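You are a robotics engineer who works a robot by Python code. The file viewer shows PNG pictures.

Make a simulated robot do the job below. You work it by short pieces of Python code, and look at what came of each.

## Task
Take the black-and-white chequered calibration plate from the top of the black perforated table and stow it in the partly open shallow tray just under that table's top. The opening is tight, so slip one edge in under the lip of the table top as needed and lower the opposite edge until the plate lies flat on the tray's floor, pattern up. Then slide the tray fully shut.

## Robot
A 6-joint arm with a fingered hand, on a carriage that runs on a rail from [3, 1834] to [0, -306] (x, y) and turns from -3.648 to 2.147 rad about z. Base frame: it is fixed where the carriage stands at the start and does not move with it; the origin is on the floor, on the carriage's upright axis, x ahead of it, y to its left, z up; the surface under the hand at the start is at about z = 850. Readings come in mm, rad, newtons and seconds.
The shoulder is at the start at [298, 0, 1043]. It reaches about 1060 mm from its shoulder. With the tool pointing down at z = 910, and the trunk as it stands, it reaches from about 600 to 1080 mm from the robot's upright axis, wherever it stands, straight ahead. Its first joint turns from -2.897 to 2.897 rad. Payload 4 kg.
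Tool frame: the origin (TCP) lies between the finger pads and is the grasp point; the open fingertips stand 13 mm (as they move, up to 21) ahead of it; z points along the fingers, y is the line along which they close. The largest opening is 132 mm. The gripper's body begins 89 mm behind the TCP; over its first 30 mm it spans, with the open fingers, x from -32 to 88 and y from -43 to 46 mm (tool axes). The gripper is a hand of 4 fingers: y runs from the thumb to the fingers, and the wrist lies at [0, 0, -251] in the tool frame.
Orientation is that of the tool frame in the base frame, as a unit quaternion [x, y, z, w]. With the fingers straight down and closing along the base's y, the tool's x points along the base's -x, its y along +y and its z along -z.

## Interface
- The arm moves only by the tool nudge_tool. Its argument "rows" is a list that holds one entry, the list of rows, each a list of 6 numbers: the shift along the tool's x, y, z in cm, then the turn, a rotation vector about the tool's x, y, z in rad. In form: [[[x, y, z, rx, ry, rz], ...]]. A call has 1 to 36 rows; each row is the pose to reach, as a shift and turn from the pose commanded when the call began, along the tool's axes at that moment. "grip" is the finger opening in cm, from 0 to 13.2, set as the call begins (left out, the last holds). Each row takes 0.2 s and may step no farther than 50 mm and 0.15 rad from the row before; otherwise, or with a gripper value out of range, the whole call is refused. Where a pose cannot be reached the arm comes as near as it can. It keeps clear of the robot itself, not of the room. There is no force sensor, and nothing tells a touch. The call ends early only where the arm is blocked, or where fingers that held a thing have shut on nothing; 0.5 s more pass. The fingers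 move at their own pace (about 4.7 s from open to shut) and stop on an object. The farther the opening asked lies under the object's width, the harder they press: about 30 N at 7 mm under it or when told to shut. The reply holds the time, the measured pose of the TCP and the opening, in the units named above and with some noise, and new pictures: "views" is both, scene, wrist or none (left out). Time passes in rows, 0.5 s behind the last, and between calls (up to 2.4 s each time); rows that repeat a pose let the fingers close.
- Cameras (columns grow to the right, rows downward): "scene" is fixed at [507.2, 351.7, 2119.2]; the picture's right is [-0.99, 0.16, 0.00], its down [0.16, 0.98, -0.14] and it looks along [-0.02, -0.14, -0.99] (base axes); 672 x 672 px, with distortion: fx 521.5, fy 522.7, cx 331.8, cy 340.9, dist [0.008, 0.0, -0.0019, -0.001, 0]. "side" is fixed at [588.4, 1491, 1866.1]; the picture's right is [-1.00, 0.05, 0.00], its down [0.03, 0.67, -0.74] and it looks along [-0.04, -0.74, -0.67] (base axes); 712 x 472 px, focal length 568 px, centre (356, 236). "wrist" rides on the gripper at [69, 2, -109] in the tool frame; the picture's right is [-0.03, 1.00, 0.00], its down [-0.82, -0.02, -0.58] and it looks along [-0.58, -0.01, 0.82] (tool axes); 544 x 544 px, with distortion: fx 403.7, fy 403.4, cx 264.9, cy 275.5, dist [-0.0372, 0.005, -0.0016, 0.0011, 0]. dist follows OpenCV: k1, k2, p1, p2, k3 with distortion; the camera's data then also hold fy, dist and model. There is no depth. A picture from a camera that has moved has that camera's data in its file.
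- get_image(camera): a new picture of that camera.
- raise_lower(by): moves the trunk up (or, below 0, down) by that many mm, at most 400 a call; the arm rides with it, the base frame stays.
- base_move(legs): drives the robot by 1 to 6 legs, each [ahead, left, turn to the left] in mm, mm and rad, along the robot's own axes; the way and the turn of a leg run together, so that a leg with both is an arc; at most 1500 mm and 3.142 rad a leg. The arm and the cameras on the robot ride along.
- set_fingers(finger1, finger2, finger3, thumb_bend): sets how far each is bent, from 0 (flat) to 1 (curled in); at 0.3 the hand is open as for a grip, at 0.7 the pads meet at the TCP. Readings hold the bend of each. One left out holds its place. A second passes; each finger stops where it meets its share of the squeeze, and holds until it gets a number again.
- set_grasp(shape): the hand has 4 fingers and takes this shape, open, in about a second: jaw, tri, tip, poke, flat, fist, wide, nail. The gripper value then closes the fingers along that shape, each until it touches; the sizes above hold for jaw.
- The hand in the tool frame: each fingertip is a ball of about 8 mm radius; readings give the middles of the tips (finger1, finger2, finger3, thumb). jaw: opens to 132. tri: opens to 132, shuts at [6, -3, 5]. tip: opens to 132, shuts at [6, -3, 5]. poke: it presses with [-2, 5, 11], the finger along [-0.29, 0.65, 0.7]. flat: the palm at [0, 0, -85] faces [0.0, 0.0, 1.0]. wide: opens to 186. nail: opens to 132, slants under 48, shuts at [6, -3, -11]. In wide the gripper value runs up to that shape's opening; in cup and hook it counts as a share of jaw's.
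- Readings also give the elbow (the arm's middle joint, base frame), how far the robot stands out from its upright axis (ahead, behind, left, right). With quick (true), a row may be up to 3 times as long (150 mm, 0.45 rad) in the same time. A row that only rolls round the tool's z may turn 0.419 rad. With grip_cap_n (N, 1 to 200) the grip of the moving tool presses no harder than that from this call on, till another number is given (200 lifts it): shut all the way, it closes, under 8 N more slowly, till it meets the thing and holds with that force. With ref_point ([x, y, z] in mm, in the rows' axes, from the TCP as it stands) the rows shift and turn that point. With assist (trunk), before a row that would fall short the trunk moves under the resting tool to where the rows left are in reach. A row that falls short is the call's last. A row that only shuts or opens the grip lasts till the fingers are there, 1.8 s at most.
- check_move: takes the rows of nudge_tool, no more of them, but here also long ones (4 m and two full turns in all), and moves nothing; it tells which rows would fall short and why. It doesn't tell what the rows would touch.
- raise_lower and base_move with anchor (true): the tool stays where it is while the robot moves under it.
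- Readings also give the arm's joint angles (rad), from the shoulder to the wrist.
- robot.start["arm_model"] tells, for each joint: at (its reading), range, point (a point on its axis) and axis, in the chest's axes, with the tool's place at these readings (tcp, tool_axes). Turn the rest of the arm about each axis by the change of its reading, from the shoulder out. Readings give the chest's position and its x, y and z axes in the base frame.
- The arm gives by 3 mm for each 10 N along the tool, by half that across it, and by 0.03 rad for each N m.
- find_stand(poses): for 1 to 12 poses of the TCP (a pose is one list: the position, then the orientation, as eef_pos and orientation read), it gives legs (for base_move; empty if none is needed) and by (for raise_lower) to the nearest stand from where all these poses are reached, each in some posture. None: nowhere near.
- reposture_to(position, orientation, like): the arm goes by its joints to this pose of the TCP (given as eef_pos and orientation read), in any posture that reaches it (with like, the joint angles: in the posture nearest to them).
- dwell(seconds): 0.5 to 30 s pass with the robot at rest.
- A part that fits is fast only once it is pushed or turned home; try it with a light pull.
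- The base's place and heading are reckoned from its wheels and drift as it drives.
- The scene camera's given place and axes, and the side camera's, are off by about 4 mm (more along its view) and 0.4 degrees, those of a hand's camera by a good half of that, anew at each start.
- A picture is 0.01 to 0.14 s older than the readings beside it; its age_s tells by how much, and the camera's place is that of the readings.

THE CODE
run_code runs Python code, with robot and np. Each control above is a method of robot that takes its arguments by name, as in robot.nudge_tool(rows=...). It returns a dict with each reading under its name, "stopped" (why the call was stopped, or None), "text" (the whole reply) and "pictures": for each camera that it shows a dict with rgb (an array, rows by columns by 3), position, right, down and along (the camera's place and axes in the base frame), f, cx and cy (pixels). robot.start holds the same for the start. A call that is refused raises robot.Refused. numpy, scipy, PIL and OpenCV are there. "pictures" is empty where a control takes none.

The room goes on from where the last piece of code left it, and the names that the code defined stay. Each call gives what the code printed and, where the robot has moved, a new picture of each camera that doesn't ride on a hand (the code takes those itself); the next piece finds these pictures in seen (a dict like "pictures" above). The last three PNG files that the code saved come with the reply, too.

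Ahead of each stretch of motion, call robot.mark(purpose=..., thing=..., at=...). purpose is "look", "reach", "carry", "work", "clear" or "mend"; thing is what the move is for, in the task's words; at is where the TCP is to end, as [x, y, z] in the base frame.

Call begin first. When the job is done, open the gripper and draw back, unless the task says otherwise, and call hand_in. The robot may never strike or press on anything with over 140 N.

Request:
begin()

```text
The code runs in /workdir/runs/start0.
t: 0.0
eef_pos: [622.7, 3.2, 1120.3]
orientation: [0.0, 1.0, 0.0, 0.0]
gripper_width: 131.7
shape: jaw
bend: [0.3, 0.3, 0.3, 0.3]
fingertips: [[17.7, 73.8, 5.2], [-17.8, 74.3, 5.6], [-18.7, -73.9, 4.7], [18.3, -74.0, 5.6]]
joint angles: [-0.01, -0.19, 0.0, 2.121, 0.0, 1.211, -1.56]
elbow: [258.6, 0.2, 1467.5]
trunk travel left (down, up): [-358.0, 270.0]
robot x, y, heading: [-2.7, -0.5, -0.0]
stands out: [666.0, 300.0, 2064.0, 536.0]
chest position: [298.4, 0.2, 1042.7]
chest axes: [[1.0, 0.0, 0.0], [0.0, 1.0, 0.0], [0.0, 0.0, 1.0]]
at 0 s; pictures: scene, side
```

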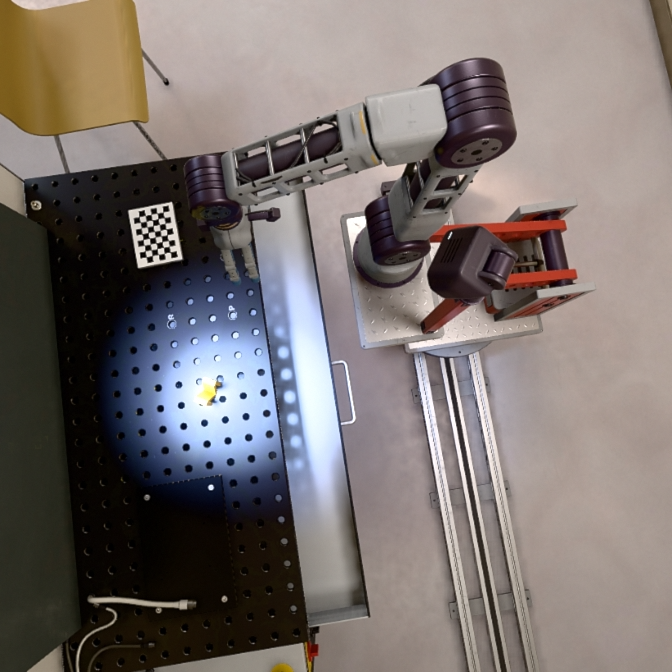

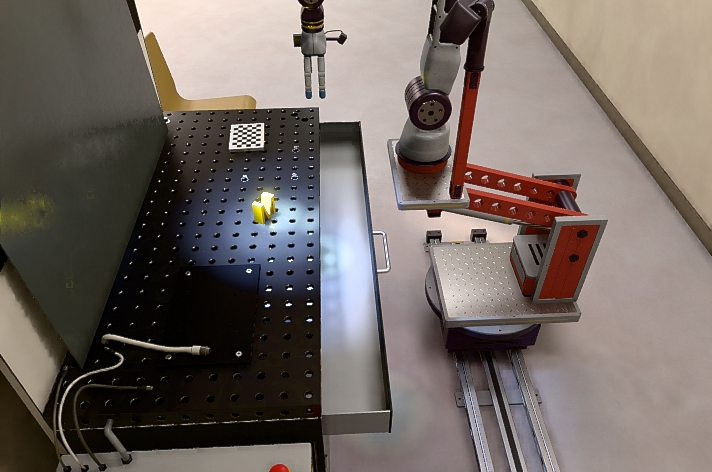

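```python
import cv2, os
from PIL import Image
print(robot.start.keys())
print(robot.start['arm_model'])
P={}
for c in ['scene','side','wrist']:
    r=robot.get_image(camera=c)
    P[c]=r['pictures'][c]
    print(c,{k:v for k,v in P[c].items() if k!='rgb'})
Image.fromarray(P['wrist']['rgb']).save('wrist.png')
def crop(p,x0,y0,x1,y1,s,name,gam=1.0):
    im=p['rgb'][y0:y1,x0:x1].astype(float)/255
    im=(im**gam*255).astype(np.uint8)
    im=cv2.resize(im,None,fx=s,fy=s,interpolation=cv2.INTER_CUBIC)
    Image.fromarray(im).save(name)
crop(P['scene'],110,170,330,310,5,'a.png',0.7)
crop(P['side'],210,90,390,200,6,'b.png',0.7)
```

```text
dict_keys(['stopped', 'text', 't', 'eef_pos', 'orientation', 'gripper_width', 'shape', 'bend', 'fingertips', 'joint angles', 'elbow', 'trunk travel left (down, up)', 'robot x, y, heading', 'stands out', 'chest position', 'chest axes', 'pictures', 'arm_model'])
{'at': [-0.01047, -0.19059, 0.0, 2.1204, 0.0, 1.21178, -1.56032], 'range': [[-2.86234, 2.86234], [-1.46608, 2.05949], [0.0, 0.0], [0.03491, 2.56563], [-2.86234, 2.86234], [-2.00713, 2.00713], [-3.00197, 3.00197]], 'point': [[0.0, 0.0, -162.5], [0.0, 0.0, 0.0], [-24.1, -0.3, 124.9], [-41.0, -0.4, 423.9], [85.7, 0.9, 419.1], [325.1, 3.4, 329.3], [325.1, 3.4, 259.3]], 'axis': [[0.0, 0.0, -1.0], [-0.0105, 0.9999, 0.0], [0.0, 0.0, 0.0], [-0.0105, 0.9999, 0.0], [0.9362, 0.0099, -0.3515], [-0.0106, 0.9999, 0.0], [-0.0001, 0.0, -1.0]], 'slides': [False, False, False, False, False, False, False], 'tcp': [325.1, 3.4, 77.9], 'tool_axes': [[-1.0, 0.0, 0.0001], [0.0, 1.0, 0.0], [-0.0001, 0.0, -1.0]]}
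scene {'position': array([ 507.2,  351.7, 2119.2]), 'right': array([-0.9874,  0.1582,  0.    ]), 'down': array([ 0.1567,  0.978 , -0.1376]), 'along': array([-0.0218, -0.1359, -0.9905]), 'f': 521.5, 'cx': 331.8, 'cy': 340.9, 'fy': 522.7, 'dist': array([ 0.008 ,  0.    , -0.0019, -0.001 ,  0.    ]), 'model': 'radial', 'age_s': 0.047}
side {'position': array([ 588.4, 1491. , 1866.1]), 'right': array([-0.9987,  0.0519,  0.    ]), 'down': array([ 0.0348,  0.6695, -0.742 ]), 'along': array([-0.0385, -0.741 , -0.6704]), 'f': 567.8, 'cx': 356.0, 'cy': 236.0, 'age_s': 0.04}
wrist {'position': array([ 553.8,    4.8, 1230.3]), 'right': array([ 2.540e-02,  9.997e-01, -1.000e-04]), 'down': array([ 0.8154, -0.0206,  0.5784]), 'along': array([ 0.5782, -0.0148, -0.8158]), 'f': 403.7, 'cx': 264.9, 'cy': 275.5, 'fy': 403.4, 'dist': array([-0.0372,  0.005 , -0.0016,  0.0011,  0.    ]), 'model': 'radial', 'age_s': 0.023}
at 0 s; pictures: wrist.png, a.png, b.png
```

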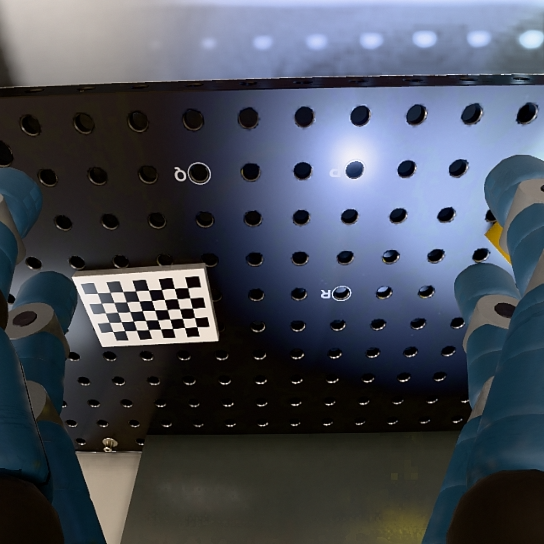

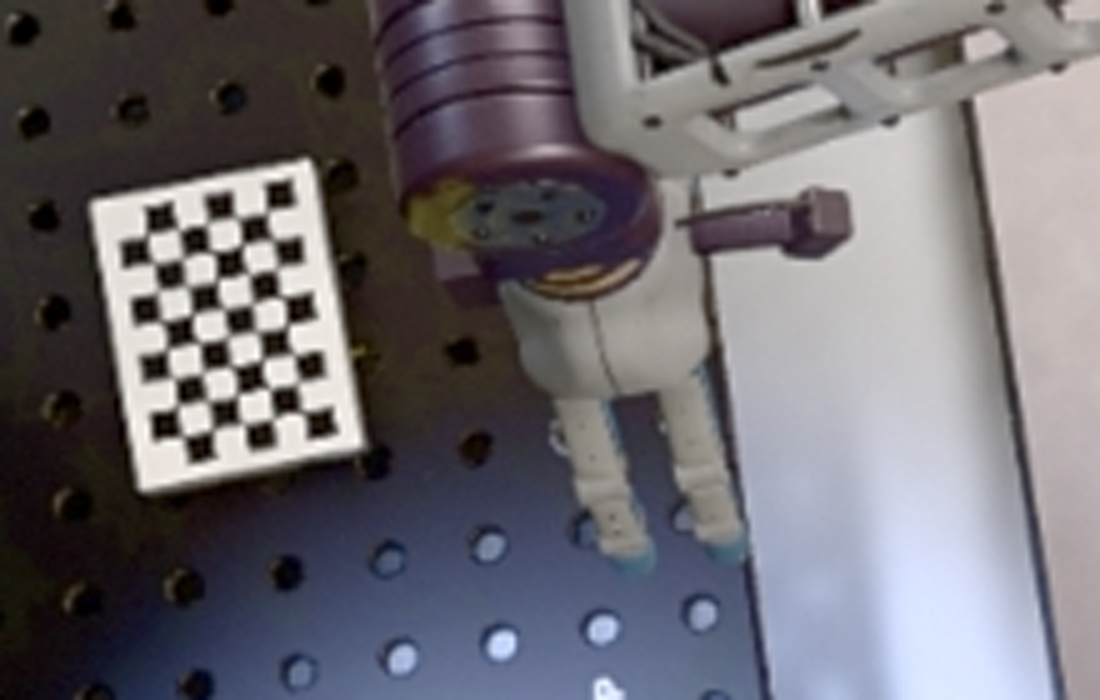

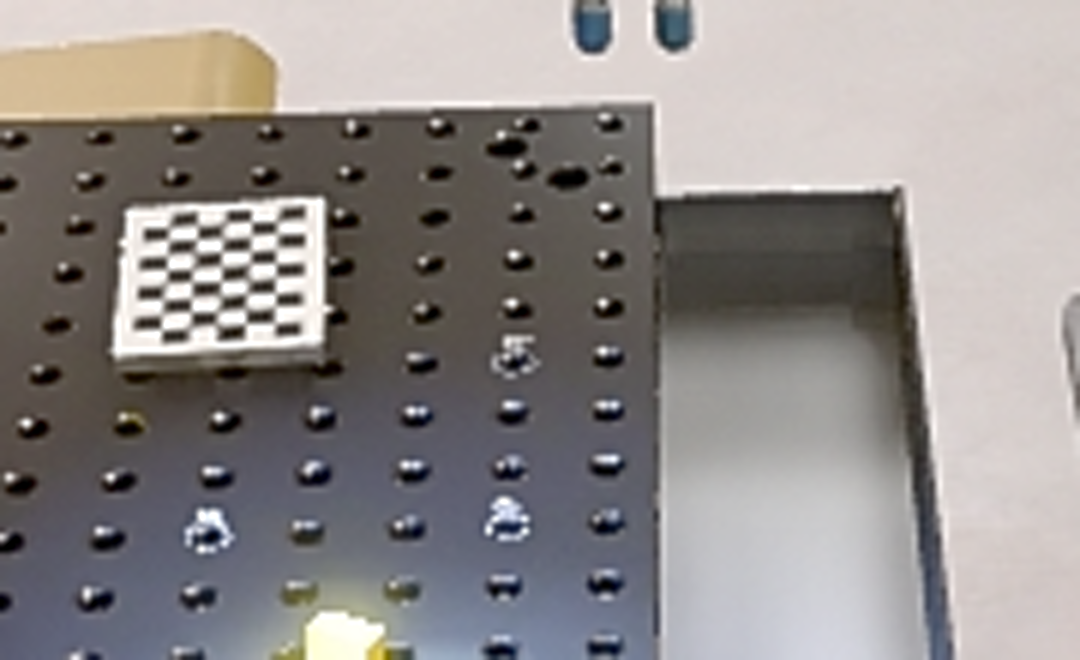

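```python
def K(p):
    return np.array([[p['f'],0,p['cx']],[0,p.get('fy',p['f']),p['cy']],[0,0,1.]])
def D(p): return np.array(p.get('dist',np.zeros(5)),float)
def Rm(p): return np.array([p['right'],p['down'],p['along']],float)
def ray(p,u,v):
    n=cv2.undistortPoints(np.array([[[u,v]]],float),K(p),D(p))[0,0]
    d=Rm(p).T@np.array([n[0],n[1],1.]); return np.array(p['position'],float),d/np.linalg.norm(d)
def onz(p,u,v,z):
    o,d=ray(p,u,v); return o+d*(z-o[2])/d[2]
def onax(p,u,v,ax,val):
    o,d=ray(p,u,v); return o+d*(val-o[ax])/d[ax]
def proj(p,X):
    X=np.atleast_2d(np.array(X,float)); c=(X-p['position'])@Rm(p).T
    return cv2.projectPoints(c,np.zeros(3),np.zeros(3),K(p),D(p))[0][:,0]
def tri(obs):
    A=np.zeros((3,3));b=np.zeros(3);rs=[]
    for p,u,v in obs:
        o,d=ray(p,u,v);M=np.eye(3)-np.outer(d,d);A+=M;b+=M@o;rs.append((o,M))
    X=np.linalg.solve(A,b)
    return X,[round(float(np.linalg.norm(M@(X-o))),1) for o,M in rs]
def cropg(p,x0,y0,x1,y1,s,name,gam=1.0,step=10,pts=None):
    im=p['rgb'][y0:y1,x0:x1].astype(float)/255
    im=(im**gam*255).astype(np.uint8)
    im=cv2.resize(im,None,fx=s,fy=s,interpolation=cv2.INTER_CUBIC)
    for x in range((x0//step+1)*step,x1,step):
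        X=int((x-x0+.5)*s); cv2.line(im,(X,0),(X,8),(255,0,0),1); cv2.putText(im,str(x),(X-12,20),0,0.4,(255,0,0),1)
    for y in range((y0//step+1)*step,y1,step):
        Y=int((y-y0+.5)*s); cv2.line(im,(0,Y),(8,Y),(255,0,0),1); cv2.putText(im,str(y),(10,Y+4),0,0.4,(255,0,0),1)
    if pts is not None:
        for u,v in pts: cv2.circle(im,(int((u-x0+.5)*s),int((v-y0+.5)*s)),3,(0,255,0),1)
    Image.fromarray(im).save(name)
np.set_printoptions(precision=2,suppress=True,linewidth=150)
cropg(P['wrist'],60,245,240,365,6,'a.png',0.7)
cropg(P['side'],290,370,410,460,9,'b.png',0.6)
cropg(P['scene'],280,570,390,672,9,'c.png',0.6)
```

```text
at 0 s; pictures: a.png, b.png, c.png
```

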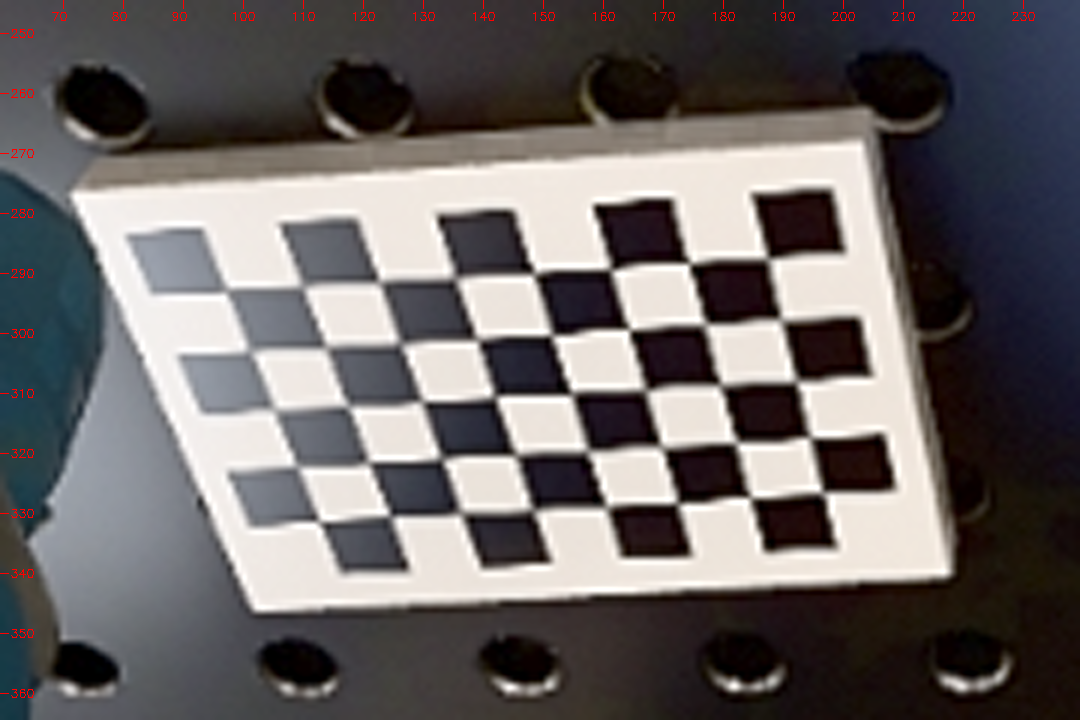

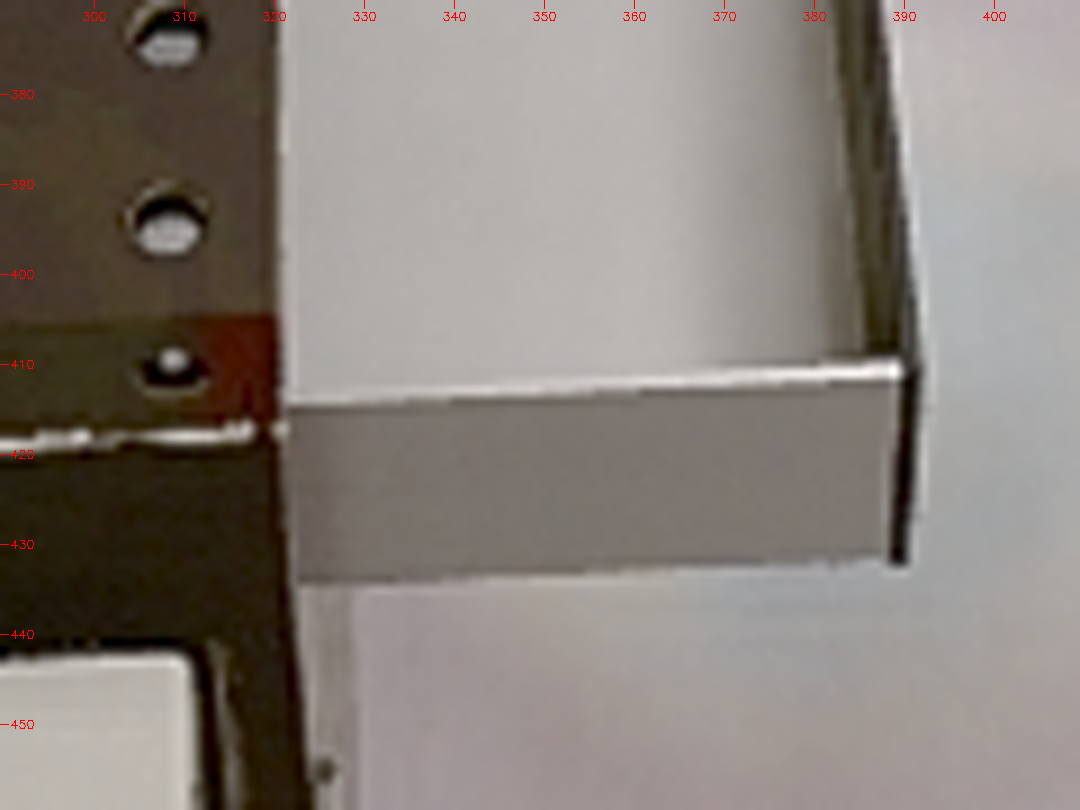

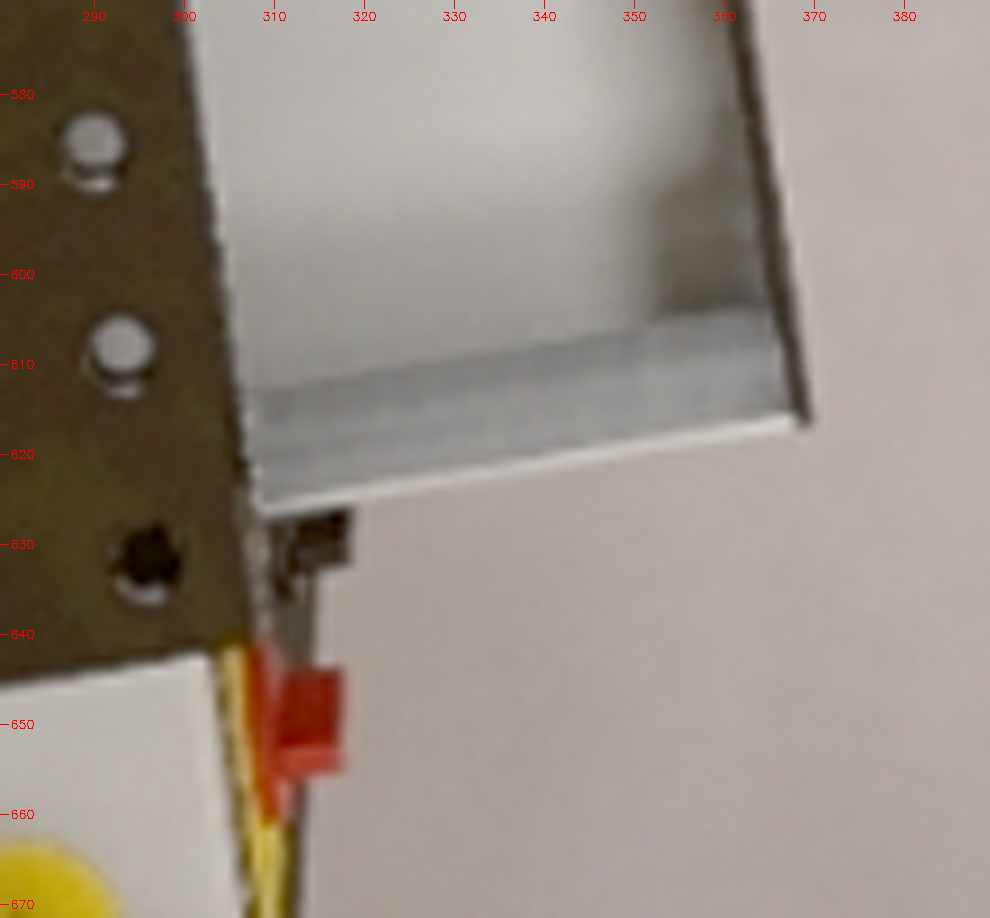

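```python
S,Sd,W=P['scene'],P['side'],P['wrist']
def c2(x0,y0,s,X,Y): return (x0+X/s-.5,y0+Y/s-.5)
# corners: near -y, near +y, far +y, far -y
wc=[c2(60,245,6,*q) for q in [(71,192),(864,138),(952,575),(254,613)]]
sc=[c2(110,170,5,*q) for q in [(310,157),(366,449),(141,492),(89,201)]]
dc=[c2(210,90,6,*q) for q in [(325,198),(325,347),(114,357),(127,208)]]
for a,b,c in zip(wc,sc,dc):
    print(tri([(W,*a),(S,*b),(Sd,*c)]), tri([(W,*a),(S,*b)])[0],onz(W,*a,860),onz(S,*b,860))
print('tray corner top',tri([(S,*c2(280,570,9,805,422)),(Sd,*c2(290,370,9,912,370))]))
print('table corner',tri([(S,*c2(280,570,9,255,640)),(Sd,*c2(290,370,9,278,430))]))
cropg(P['side'],300,110,410,290,6,'a.png',0.6)
cropg(P['scene'],260,330,380,450,8,'b.png',0.8)
cropg(P['wrist'],0,0,544,200,2,'c.png',0.6,step=20)
```

```text
(array([ 821.85, -236.44,  846.22]), [5.2, 6.5, 4.9]) [ 829.92 -243.11  834.37] [ 812.28 -222.21  860.  ] [ 822.54 -236.09  860.  ]
(array([810.37, -77.21, 850.59]), [5.4, 8.2, 5.1]) [812.69 -77.59 851.78] [803.65 -69.79 860.  ] [813.14 -81.25 860.  ]
(array([922.5 , -71.03, 853.22]), [5.8, 8.8, 5.9]) [925.13 -71.57 854.69] [915.93 -63.95 860.  ] [925.7  -76.81 860.  ]
(array([ 933.81, -228.1 ,  849.78]), [5.2, 7.2, 5.7]) [ 940.28 -231.49  845.04] [ 924.39 -216.56  860.  ] [ 934.85 -230.31  860.  ]
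tray corner top (array([487.74, 846.27, 777.79]), [7.2, 7.2])
table corner (array([638.19, 867.22, 800.94]), [8.4, 8.4])
at 0 s; pictures: a.png, b.png, c.png
```

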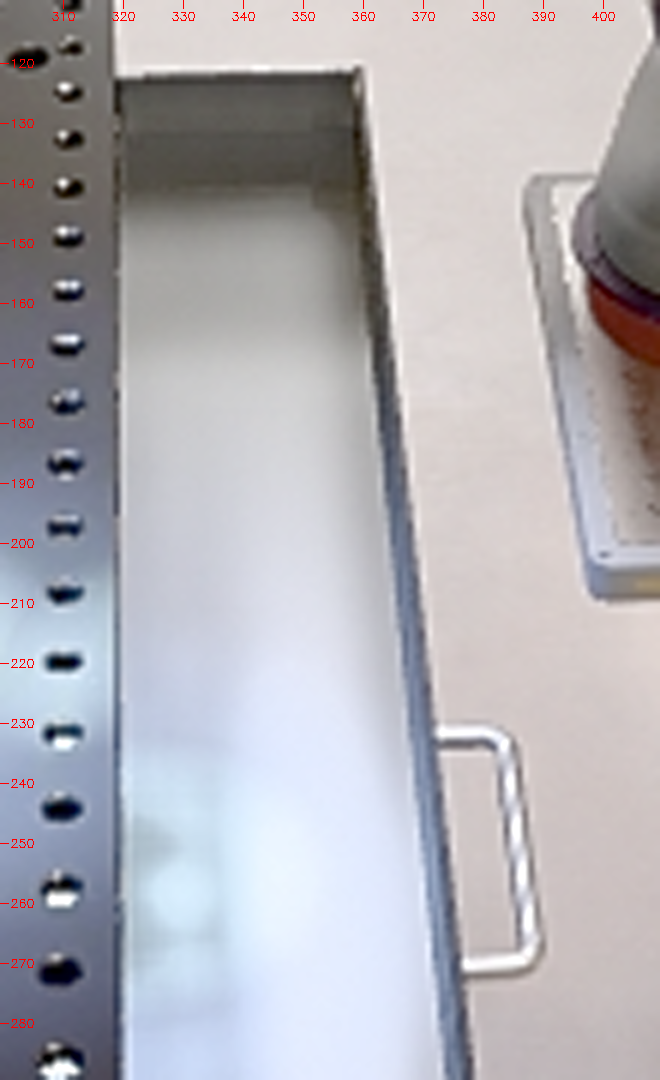

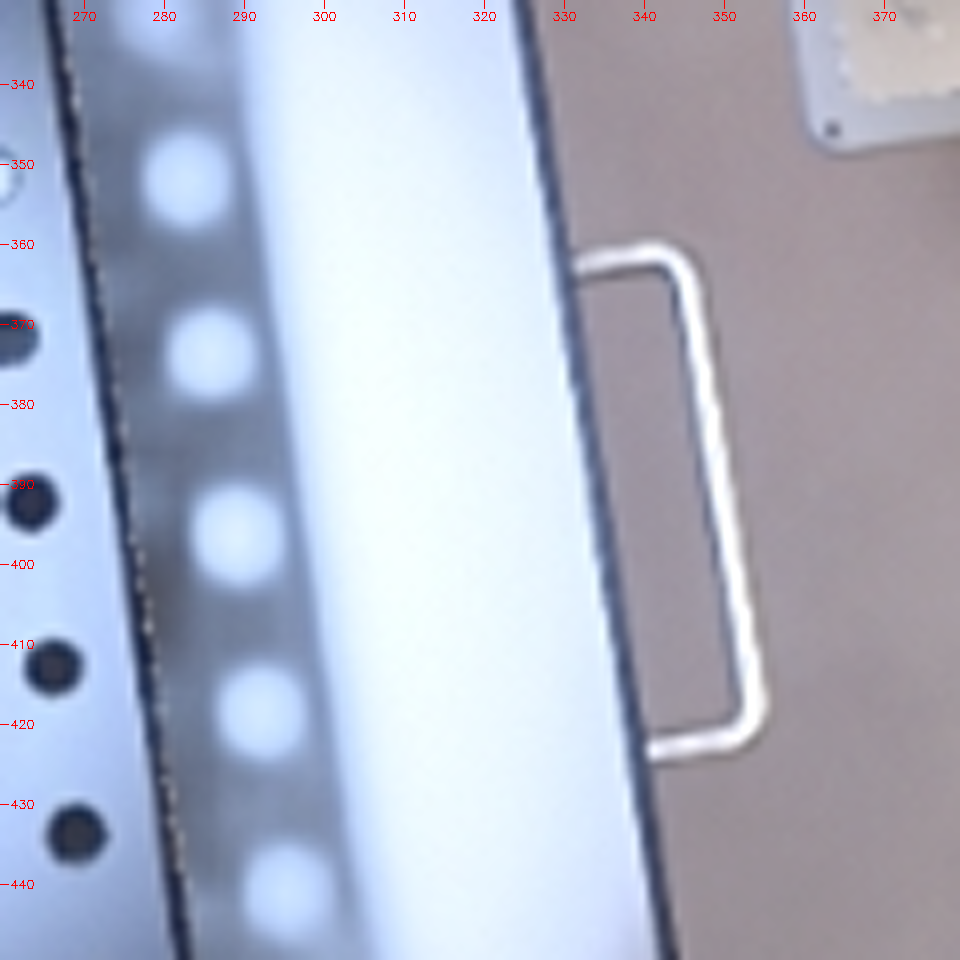

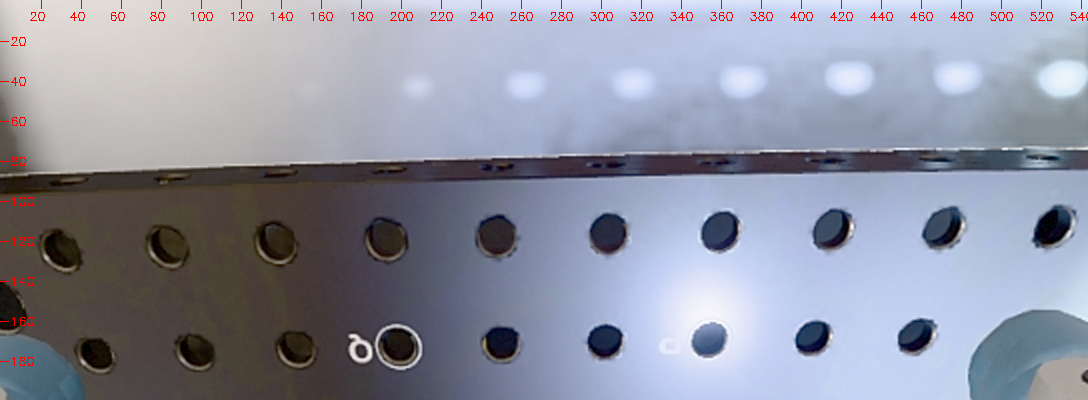

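```python
def rect(p,z,x0,x1,y0,y1,s=2):
    xs=np.arange(x0,x1,1/s);ys=np.arange(y0,y1,1/s)
    XX,YY=np.meshgrid(xs,ys,indexing='ij')
    pts=np.stack([XX.ravel(),YY.ravel(),np.full(XX.size,z)],1)
    c=(pts-p['position'])@Rm(p).T
    x=c[:,0]/c[:,2];y=c[:,1]/c[:,2];k=D(p);r2=x*x+y*y
    rad=1+k[0]*r2+k[1]*r2*r2
    xd=x*rad+2*k[2]*x*y+k[3]*(r2+2*x*x);yd=y*rad+k[2]*(r2+2*y*y)+2*k[3]*x*y
    u=(p['f']*xd+p['cx']).reshape(XX.shape).astype(np.float32);v=(p.get('fy',p['f'])*yd+p['cy']).reshape(XX.shape).astype(np.float32)
    return cv2.remap(p['rgb'],u,v,cv2.INTER_CUBIC)
ims=[rect(p,850,600,1000,-400,900,1) for p in (S,Sd,W)]
im=np.vstack(ims); im=((im/255.)**0.6*255).astype(np.uint8)
Image.fromarray(im).save('a.png')
for u,v in [(30,124),(83,122),(137,120.5),(192.5,118.5),(247.5,117),(303,115.5),(359.5,114.5),(416,113.5),(471,113),(526.5,112.5),(198.5,172.5),(341.5,293)]:
    print(onz(W,u,v,850))
```

```text
[ 646.34 -215.18  850.  ]
[ 646.43 -164.93  850.  ]
[ 646.86 -114.65  850.  ]
[646.73 -63.55 850.  ]
[646.86 -13.46 850.  ]
[646.83  36.79 850.  ]
[647.1   87.88 850.  ]
[647.19 139.07 850.  ]
[647.55 189.29 850.  ]
[647.78 240.42 850.  ]
[697.95 -64.07 850.  ]
[851.28  88.57 850.  ]
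at 0 s; pictures: a.png
```

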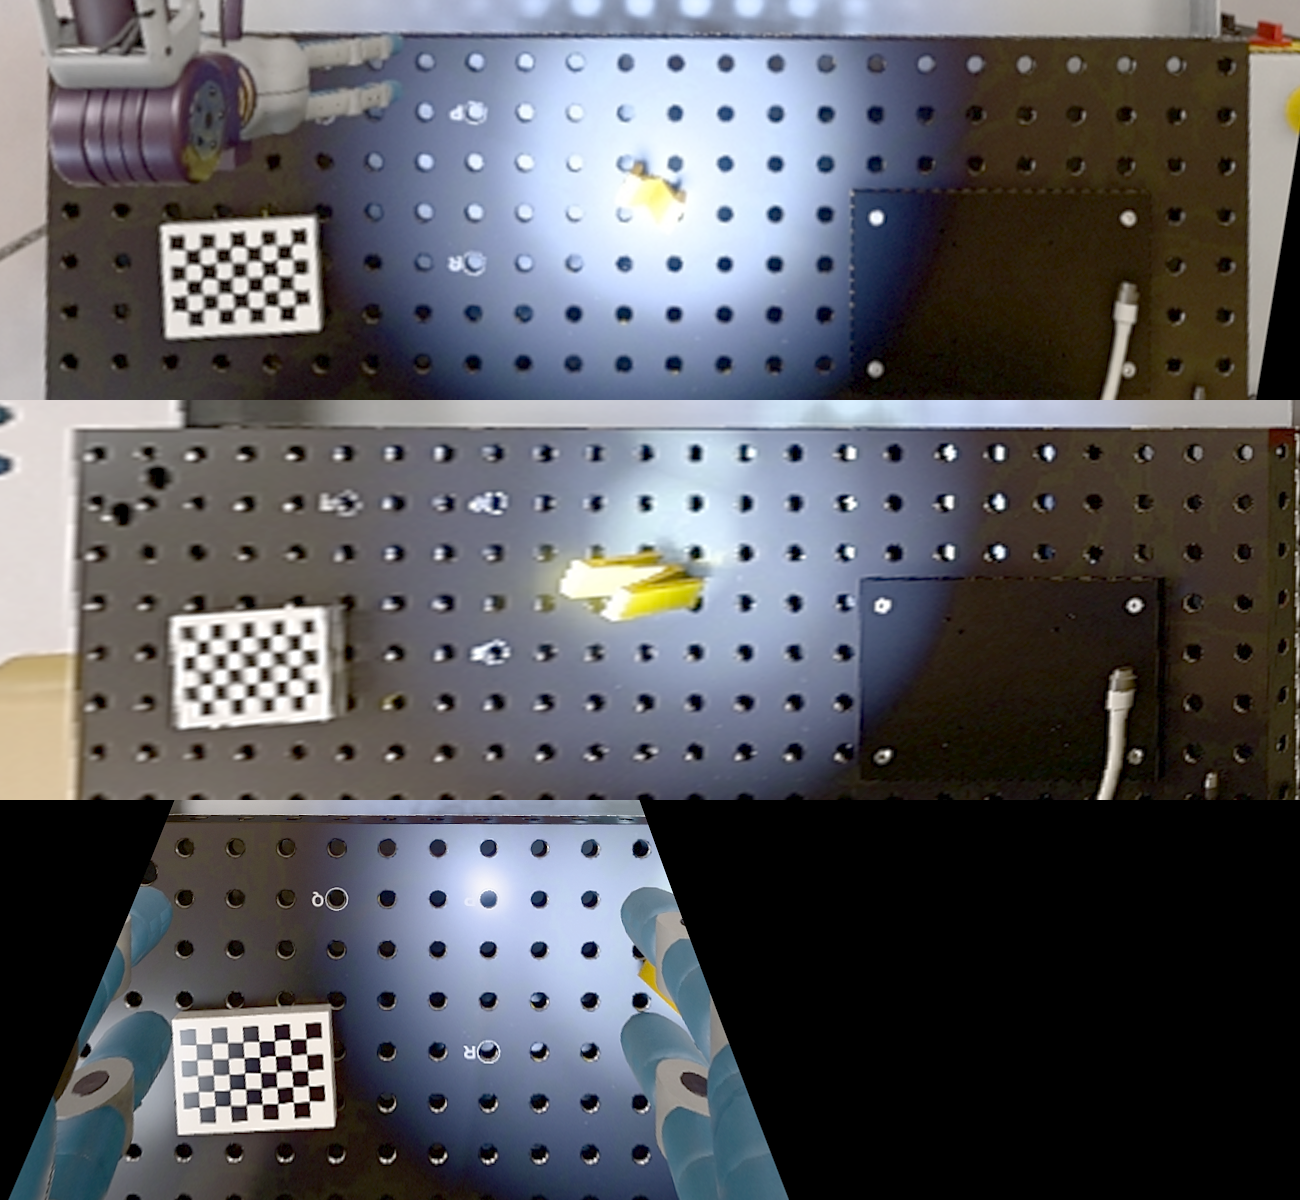

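```python
from scipy.optimize import least_squares
from scipy.spatial.transform import Rotation as Rot
def findhole(p,x,y,z=850,rad=9,srch=5,s=3):
    h=18
    im=rect(p,z,x-h,x+h,y-h,y+h,s).astype(float).mean(2)
    im=np.log(im+10)
    gx,gy=np.gradient(cv2.GaussianBlur(im,(0,0),1.5))
    th=np.linspace(0,2*np.pi,48,endpoint=False)
    ds=np.arange(-srch,srch+.01,0.25)
    DX,DY=np.meshgrid(ds,ds,indexing='ij')
    a=((h+DX.ravel()[:,None]+rad*np.cos(th))*s).astype(np.float32);b=((h+DY.ravel()[:,None]+rad*np.sin(th))*s).astype(np.float32)
    g=cv2.remap(gx.astype(np.float32),b,a,cv2.INTER_LINEAR)*np.cos(th)+cv2.remap(gy.astype(np.float32),b,a,cv2.INTER_LINEAR)*np.sin(th)
    sc=np.sqrt(np.abs(g)).mean(1);k=sc.argmax()
    return np.array([x+DX.ravel()[k],y+DY.ravel()[k],z]),sc[k]
obs={0:[],1:[],2:[]}
def skip(i,j):
    if -1<=i<=2 and -6<=j<=-3 and i<2: return True
    if -2<=i<=-1 and 1<=j<=4: return True
    if i>=-1 and 7<=j<=13: return True
    return False
for i in range(-4,3):
    for j in range(-8,16):
        if skip(i,j): continue
        if not(i<=-2 and j<=-2):
            X,sc_=findhole(S,863+50.2*i+0.2*j,74.5+50.1*j-0.4*i,rad=8.5);obs[0].append((i,j,*proj(S,X)[0]))
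        if j>=0:
            X,sc_=findhole(Sd,852.5+49.8*i,94+50*j-0.2*i,rad=9);obs[1].append((i,j,*proj(Sd,X)[0]))
        if -6<=j<=2:
            X,sc_=findhole(W,851+51*i,88+50.6*j,rad=9.3);obs[2].append((i,j,*proj(W,X)[0]))
def adj(p,d):
    q=dict(p);R=Rot.from_rotvec(d[3:]).as_matrix()
    q['position']=p['position']+d[:3]
    for k in('right','down','along'):q[k]=R@p[k]
    return q
def grid(g,i,j):
    c,s=np.cos(g[3]),np.sin(g[3]);i=np.array(i)*g[4];j=np.array(j)*g[4]
    return np.stack([g[0]+c*i-s*j,g[1]+s*i+c*j,np.full(np.shape(i),g[2])],-1)
def plate(q):
    c,s=np.cos(q[3]),np.sin(q[3])
    return np.array([[q[0]+c*a*q[4]/2-s*b*q[5]/2,q[1]+s*a*q[4]/2+c*b*q[5]/2,q[2]] for a,b in[(-1,-1),(-1,1),(1,1),(1,-1)]])
def res(x):
    r=[]
    for k,(p,cs) in enumerate(zip((S,Sd,W),(sc,dc,wc))):
        q=adj(p,x[6*k:6*k+6]);o=np.array(obs[k])
        r+=list(((proj(q,grid(x[18:23],o[:,0],o[:,1]))-o[:,2:])/0.4).ravel())
        r+=list(((proj(q,plate(x[23:29]))-np.array(cs))/0.6).ravel())
        f=1 if k<2 else .55
        r+=list(x[6*k:6*k+3]/(3.5*f))+list(x[6*k+3:6*k+6]/(0.006*f))
    return np.array(r)
x0=np.r_[np.zeros(18),852,88,850,0,50,865,-150,862,0.05,110,150]
sol=least_squares(res,x0,loss='soft_l1',f_scale=2,x_scale='jac');x=sol.x
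print(x[:18].reshape(3,6)*[1,1,1,57,57,57]);print(x[18:23],x[21]);print(x[23:],x[26]);print(np.median(np.abs(sol.fun)))
cov=np.linalg.inv(sol.jac.T@sol.jac);print(np.sqrt(np.diag(cov))[18:])
dS,dSd,dW=x[:6],x[6:12],x[12:18]
S2,Sd2,W2=adj(S,dS),adj(Sd,dSd),adj(W,dW)
print('tray corner top',tri([(S2,*c2(280,570,9,805,424)),(Sd2,*c2(290,370,9,912,373))]))
print('table corner',tri([(S2,*c2(280,570,9,250,640)),(Sd2,*c2(290,370,9,275,317))]))
print('handle',tri([(S2,*c2(260,330,8,680,258)),(Sd2,*c2(300,110,6,505,738))]),tri([(S2,*c2(260,330,8,750,727)),(Sd2,*c2(300,110,6,530,958))]))
print('handle',tri([(S2,*c2(260,330,8,600,260)),(Sd2,*c2(300,110,6,452,736))]),tri([(S2,*c2(260,330,8,675,745)),(Sd2,*c2(300,110,6,477,964))]))
```

```text
[[-1.6   5.02  4.06  0.28  0.68  0.19]
 [ 0.98 -4.93  2.09 -0.1   0.28 -0.15]
 [ 0.18 -0.01 -1.85  0.    0.24  0.05]]
[844.88  86.97 853.54  -0.    49.94] -0.002449653623936849
[ 857.04 -140.21  863.83    0.06  110.27  150.53] 0.05704084990781361
0.5732639866443634
[1.94 1.88 2.6  0.   0.14 2.23 2.21 2.8  0.   0.82 0.91]
tray corner top (array([476.38, 851.72, 799.81]), [0.2, 0.2])
table corner (array([623.83, 860.75, 851.  ]), [0.9, 0.9])
handle (array([434.42, 235.08, 751.08]), [0.7, 0.7]) (array([436.59, 389.56, 752.98]), [0.3, 0.3])
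handle (array([460.5 , 231.62, 750.48]), [0.8, 0.8]) (array([461.37, 391.5 , 752.28]), [0.5, 0.5])
at 0 s; pictures: none, as the robot has not moved
```

```python
print('side wall top outer (side cam)',onax(Sd2,*c2(290,370,9,290,408),1,851),onax(Sd2,*c2(290,370,9,900,379),1,851))
print('side wall bottom',onax(Sd2,*c2(290,370,9,298,587),1,851),onax(Sd2,*c2(290,370,9,888,558),1,851))
print('front bottom',onax(Sd2,*c2(290,370,9,900,565),1,853))
print('floor line scene',onax(S2,*c2(280,570,9,250,388),1,847),onax(S2,*c2(280,570,9,765,305),1,847))
print('top line scene',onz(S2,*c2(280,570,9,262,508),798),onz(S2,*c2(280,570,9,790,420),798))
a=onz(Sd2,*c2(300,110,6,355,72),798);print('far end top',a, onz(Sd2,*c2(300,110,6,120,79),798))
print('far floor',onax(Sd2,*c2(300,110,6,200,190),1,a[1]+2))
for v in (250,300,350,450,500,550,600):
    row=S['rgb'][v].astype(float).mean(1)
    u0=int(proj(S2,[477,onz(S2,330,v,800)[1],800])[0,0])
    u=u0-8+np.argmin(row[u0-8:u0+9]);print(v,u,row[u-4:u+5].round(),onz(S2,u,v,800))
# table edge in wrist
for X,Y in [(100,191),(540,177),(1000,170)]: print('top edge',onz(W2,*c2(0,0,2,X,Y),853))
for X,Y in [(100,170),(540,155),(1000,148)]: print('bottom edge',onax(W2,*c2(0,0,2,X,Y),0,620.3))
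# plate thickness
print(onz(W2,*c2(60,245,6,864,138),863.8),onz(W2,*c2(60,245,6,875,108),853.5),onz(W2,*c2(60,245,6,875,108),851.8))
print(onz(W2,*c2(60,245,6,71,192),863.8),onz(W2,*c2(60,245,6,103,156),853.5),onz(W2,*c2(60,245,6,103,156),851.8))
cropg(P['side'],280,0,620,380,3,'a.png',0.8,step=20)
cropg(P['scene'],170,40,620,450,2,'b.png',0.8,step=20)
```

```text
side wall top outer (side cam) [621.43 851.   796.  ] [479.16 851.   796.24]
side wall bottom [622.39 851.   714.46] [478.48 851.   714.73]
front bottom [475.74 853.   714.74]
floor line scene [627.24 847.   720.3 ] [480.49 847.   724.61]
top line scene [621.78 849.93 798.  ] [479.92 850.79 798.  ]
far end top [ 475.94 -321.8   798.  ] [ 618.03 -320.28  798.  ]
far floor [ 571.59 -319.8   718.6 ]
250 312 [112. 106. 103.  63.  23.  47. 136. 163. 160.] [475.4  -63.12 800.  ]
300 320 [186. 186. 182. 109.  58.  72. 137. 135. 133.] [474.98  71.65 800.  ]
350 328 [232. 232. 231. 108.  76. 108. 140. 141. 140.] [474.56 203.18 800.  ]
450 343 [196. 193. 184. 110.  50.  57. 131. 133. 130.] [476.14 456.39 800.  ]
500 351 [ 93.  92.  86.  32.  28.  75. 132. 132. 130.] [475.65 578.56 800.  ]
550 358 [ 73.  68.  59.  47.  20.  35.  96. 135. 134.] [477.56 697.35 800.  ]
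600 365 [ 43.  46.  50.  50.  22.  26.  55. 124. 144.] [479.41 813.2  800.  ]
top edge [ 620.01 -185.97  853.  ]
top edge [620.57   6.97 853.  ]
top edge [621.23 205.68 853.  ]
bottom edge [ 620.3  -211.8   796.01]
bottom edge [620.3    7.46 798.25]
bottom edge [620.3  229.59 802.84]
[797.87 -68.21 863.8 ] [798.12 -67.47 853.5 ] [799.23 -67.8  851.8 ]
[ 806.44 -217.83  863.8 ] [ 805.42 -215.41  853.5 ] [ 806.56 -216.41  851.8 ]
at 0 s; pictures: a.png, b.png
```

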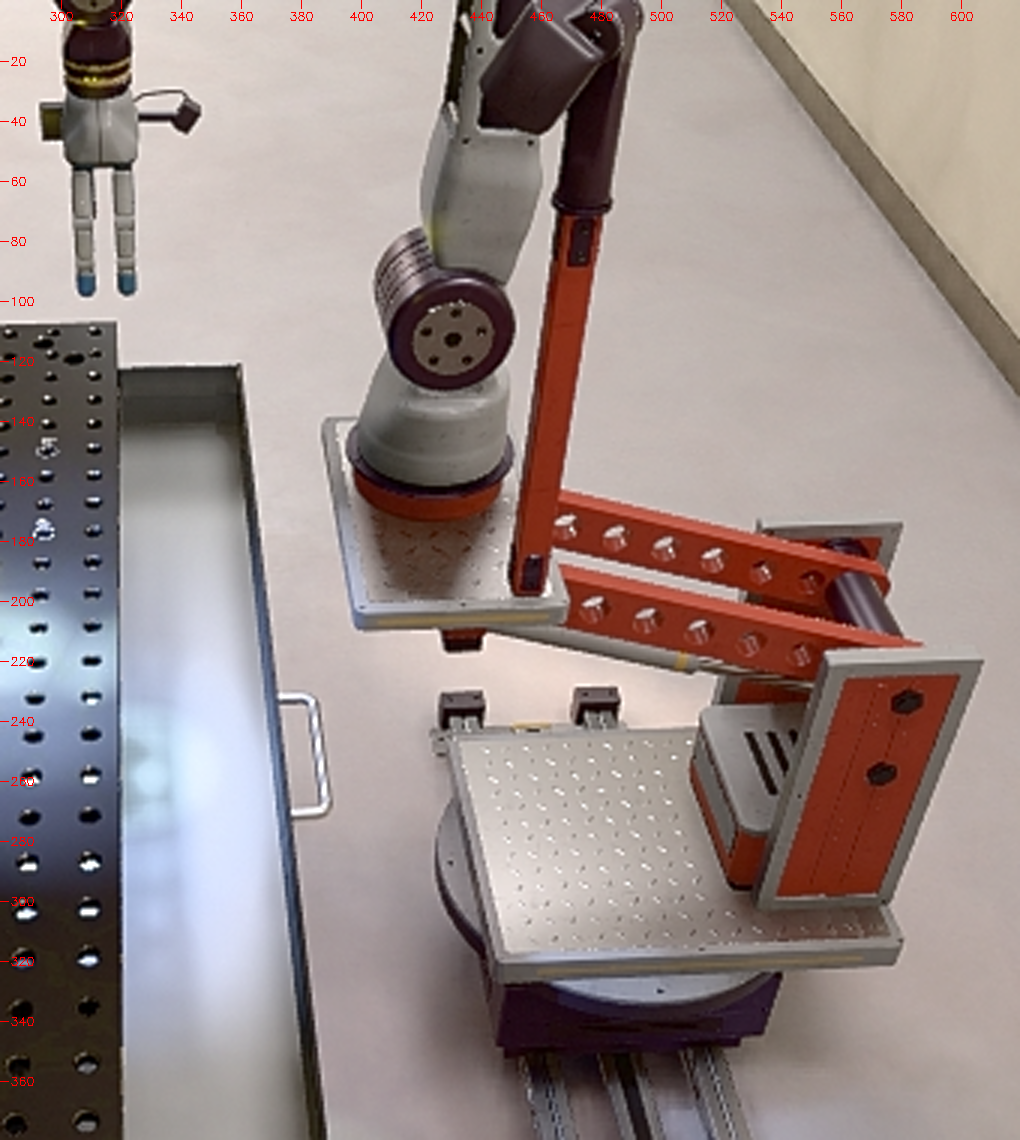

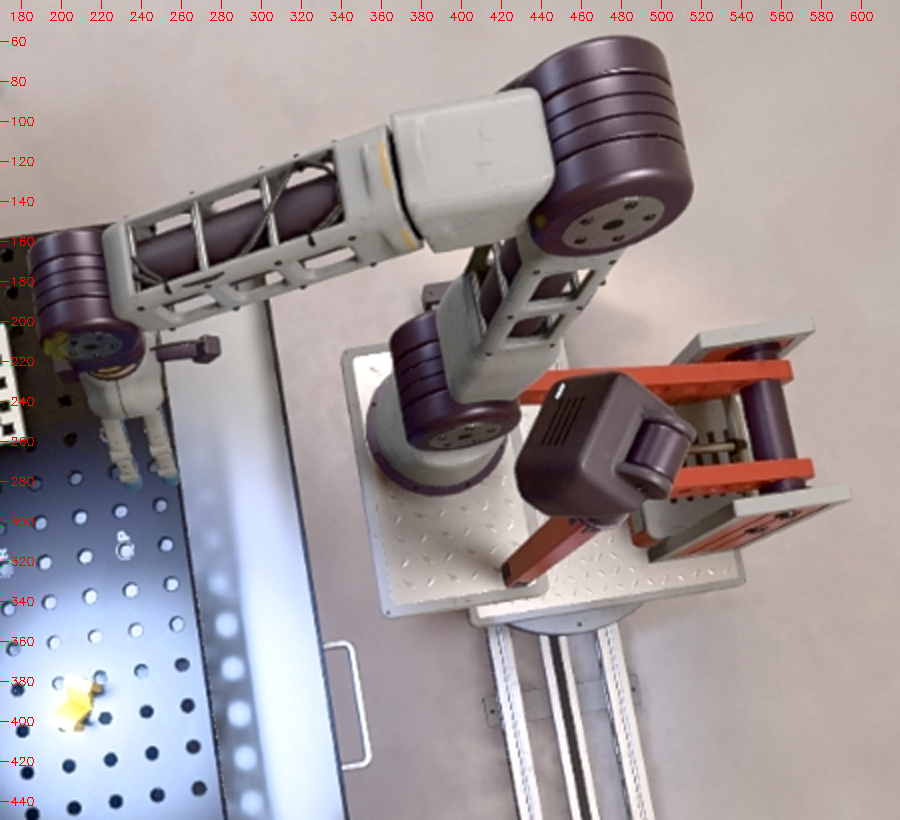

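```python
R0=Rot.from_quat([0,1,0,0])
def ori(yaw=0,pitch=0):
    # pitch>0: fingers point toward +x
    return Rot.from_rotvec([0,0,yaw])*Rot.from_rotvec([0,-pitch,0])*R0
cmd=[np.array([623.,3.3,1120.5]),R0]
def mkrows(poses,c=None):
    c=c or cmd
    return [[*map(float,c[1].inv().apply(np.array(p)-c[0])/10),*map(float,(c[1].inv()*R).as_rotvec())] for p,R in poses]
def show(r):
    for k in('stopped','t','eef_pos','orientation','gripper_width','bend','fingertips','joint angles','chest position'):
        print(k,r.get(k))
test=[([857,-140,930],ori(.057)),([857,-140,860],ori(.057)),([857,-140,930],ori(.057)),([700,50,940],ori(.03)),([549,280,900],ori()),([549,280,725],ori()),([549,280,850],ori()),([400,320,850],ori(0,.1)),([395,320,755],ori(0,.1)),([480,320,755],ori(0,.25)),([560,320,755],ori(0,.4))]
r=robot.check_move(rows=[mkrows(test)]);print(r['text'])
robot.mark(purpose='reach',thing='chequered calibration plate',at=[857,-140,861])
r=robot.set_grasp(shape='wide');show(r)
for c in ['scene','side','wrist']:
    P[c+'1']=robot.get_image(camera=c)['pictures'][c]
Image.fromarray(P['wrist1']['rgb']).save('a.png')
cropg(P['scene1'],190,190,300,310,8,'b.png',0.7)
```

```text
would fall short: row 8, 9, 10, 11 (row 8: the arm would meet the robot's body; short by 45.0 mm and 0.017 rad; another posture of the arm reaches the last pose; with assist the robot looks for a place from which the rows are in reach)
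fingertips at the last pose, as now bent (base frame): [[546.0, 394.0, 743.0], [579.0, 394.0, 757.0], [579.0, 246.0, 757.0], [546.0, 246.0, 743.0]]
stopped None
t 0.9
eef_pos [622.6, 3.2, 1120.4]
orientation [0.0, 1.0, 0.0, 0.0]
gripper_width 186.2
bend [0.02, 0.02, 0.02, 0.0]
fingertips [[17.2, 102.2, -11.9], [-18.2, 102.1, -11.5], [-17.8, -102.4, -11.6], [17.5, -101.3, -14.2]]
joint angles [-0.01, -0.19, 0.0, 2.121, 0.0, 1.211, -1.56]
chest position [298.4, 0.2, 1042.7]
at 1 s; pictures: scene, side, a.png, b.png
```

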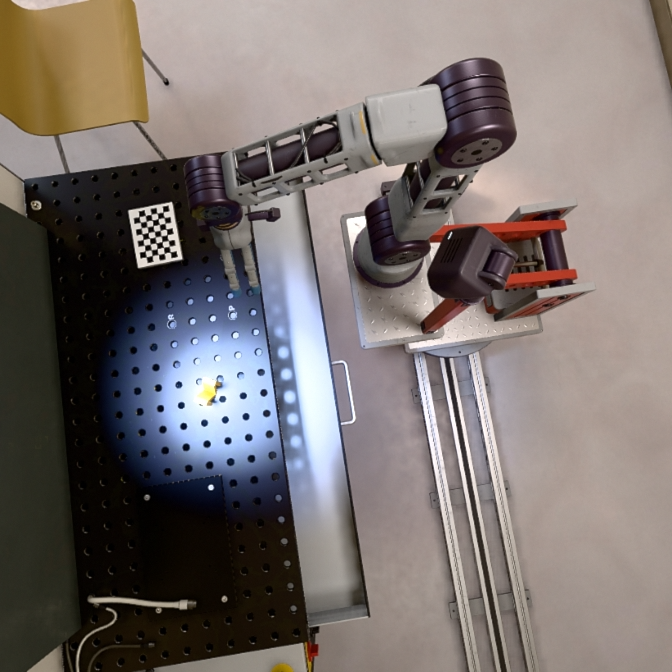

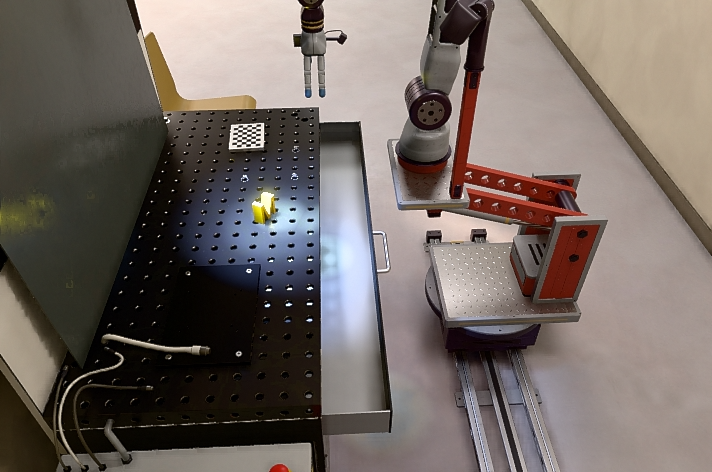

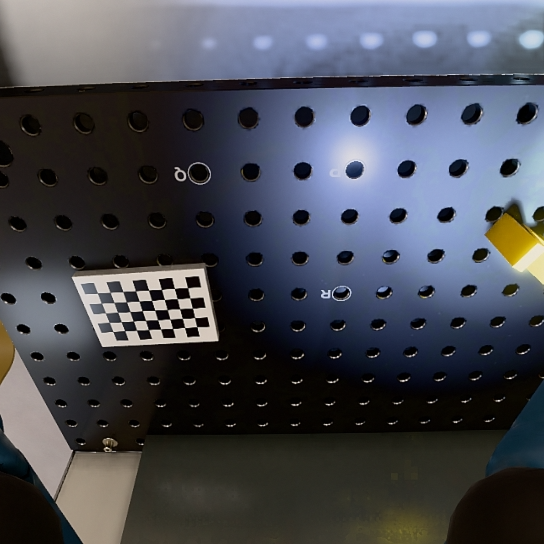

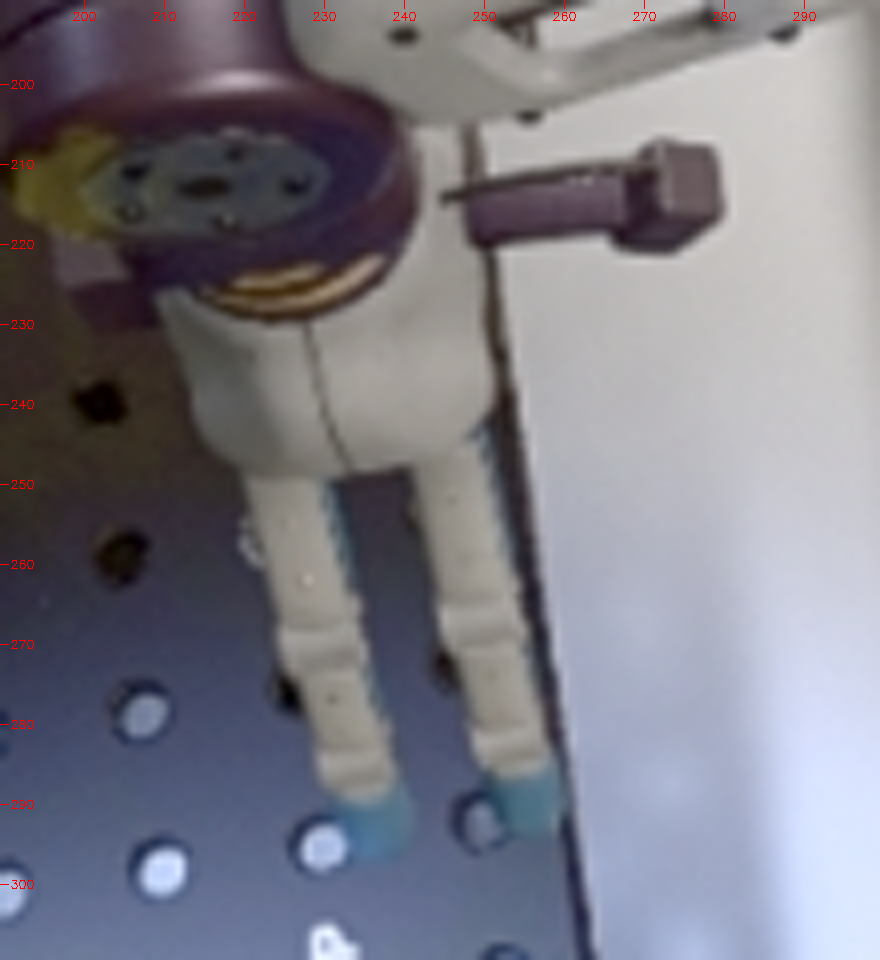

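```python
tips=np.array([622.7,3.2,1120.4])+R0.apply(np.array(r['fingertips']))
cropg(P['side1'],285,20,355,110,11,'a.png',0.7,pts=proj(Sd2,tips))
cropg(P['scene1'],190,190,300,310,8,'b.png',0.7,pts=proj(S2,tips))
tips0=np.array([622.7,3.2,1120.4])+R0.apply(np.array(robot.start['fingertips']))
cropg(P['wrist'],0,100,544,544,2,'c.png',0.7,step=20,pts=proj(W2,tips0))
```

```text
at 1 s; pictures: a.png, b.png, c.png
```

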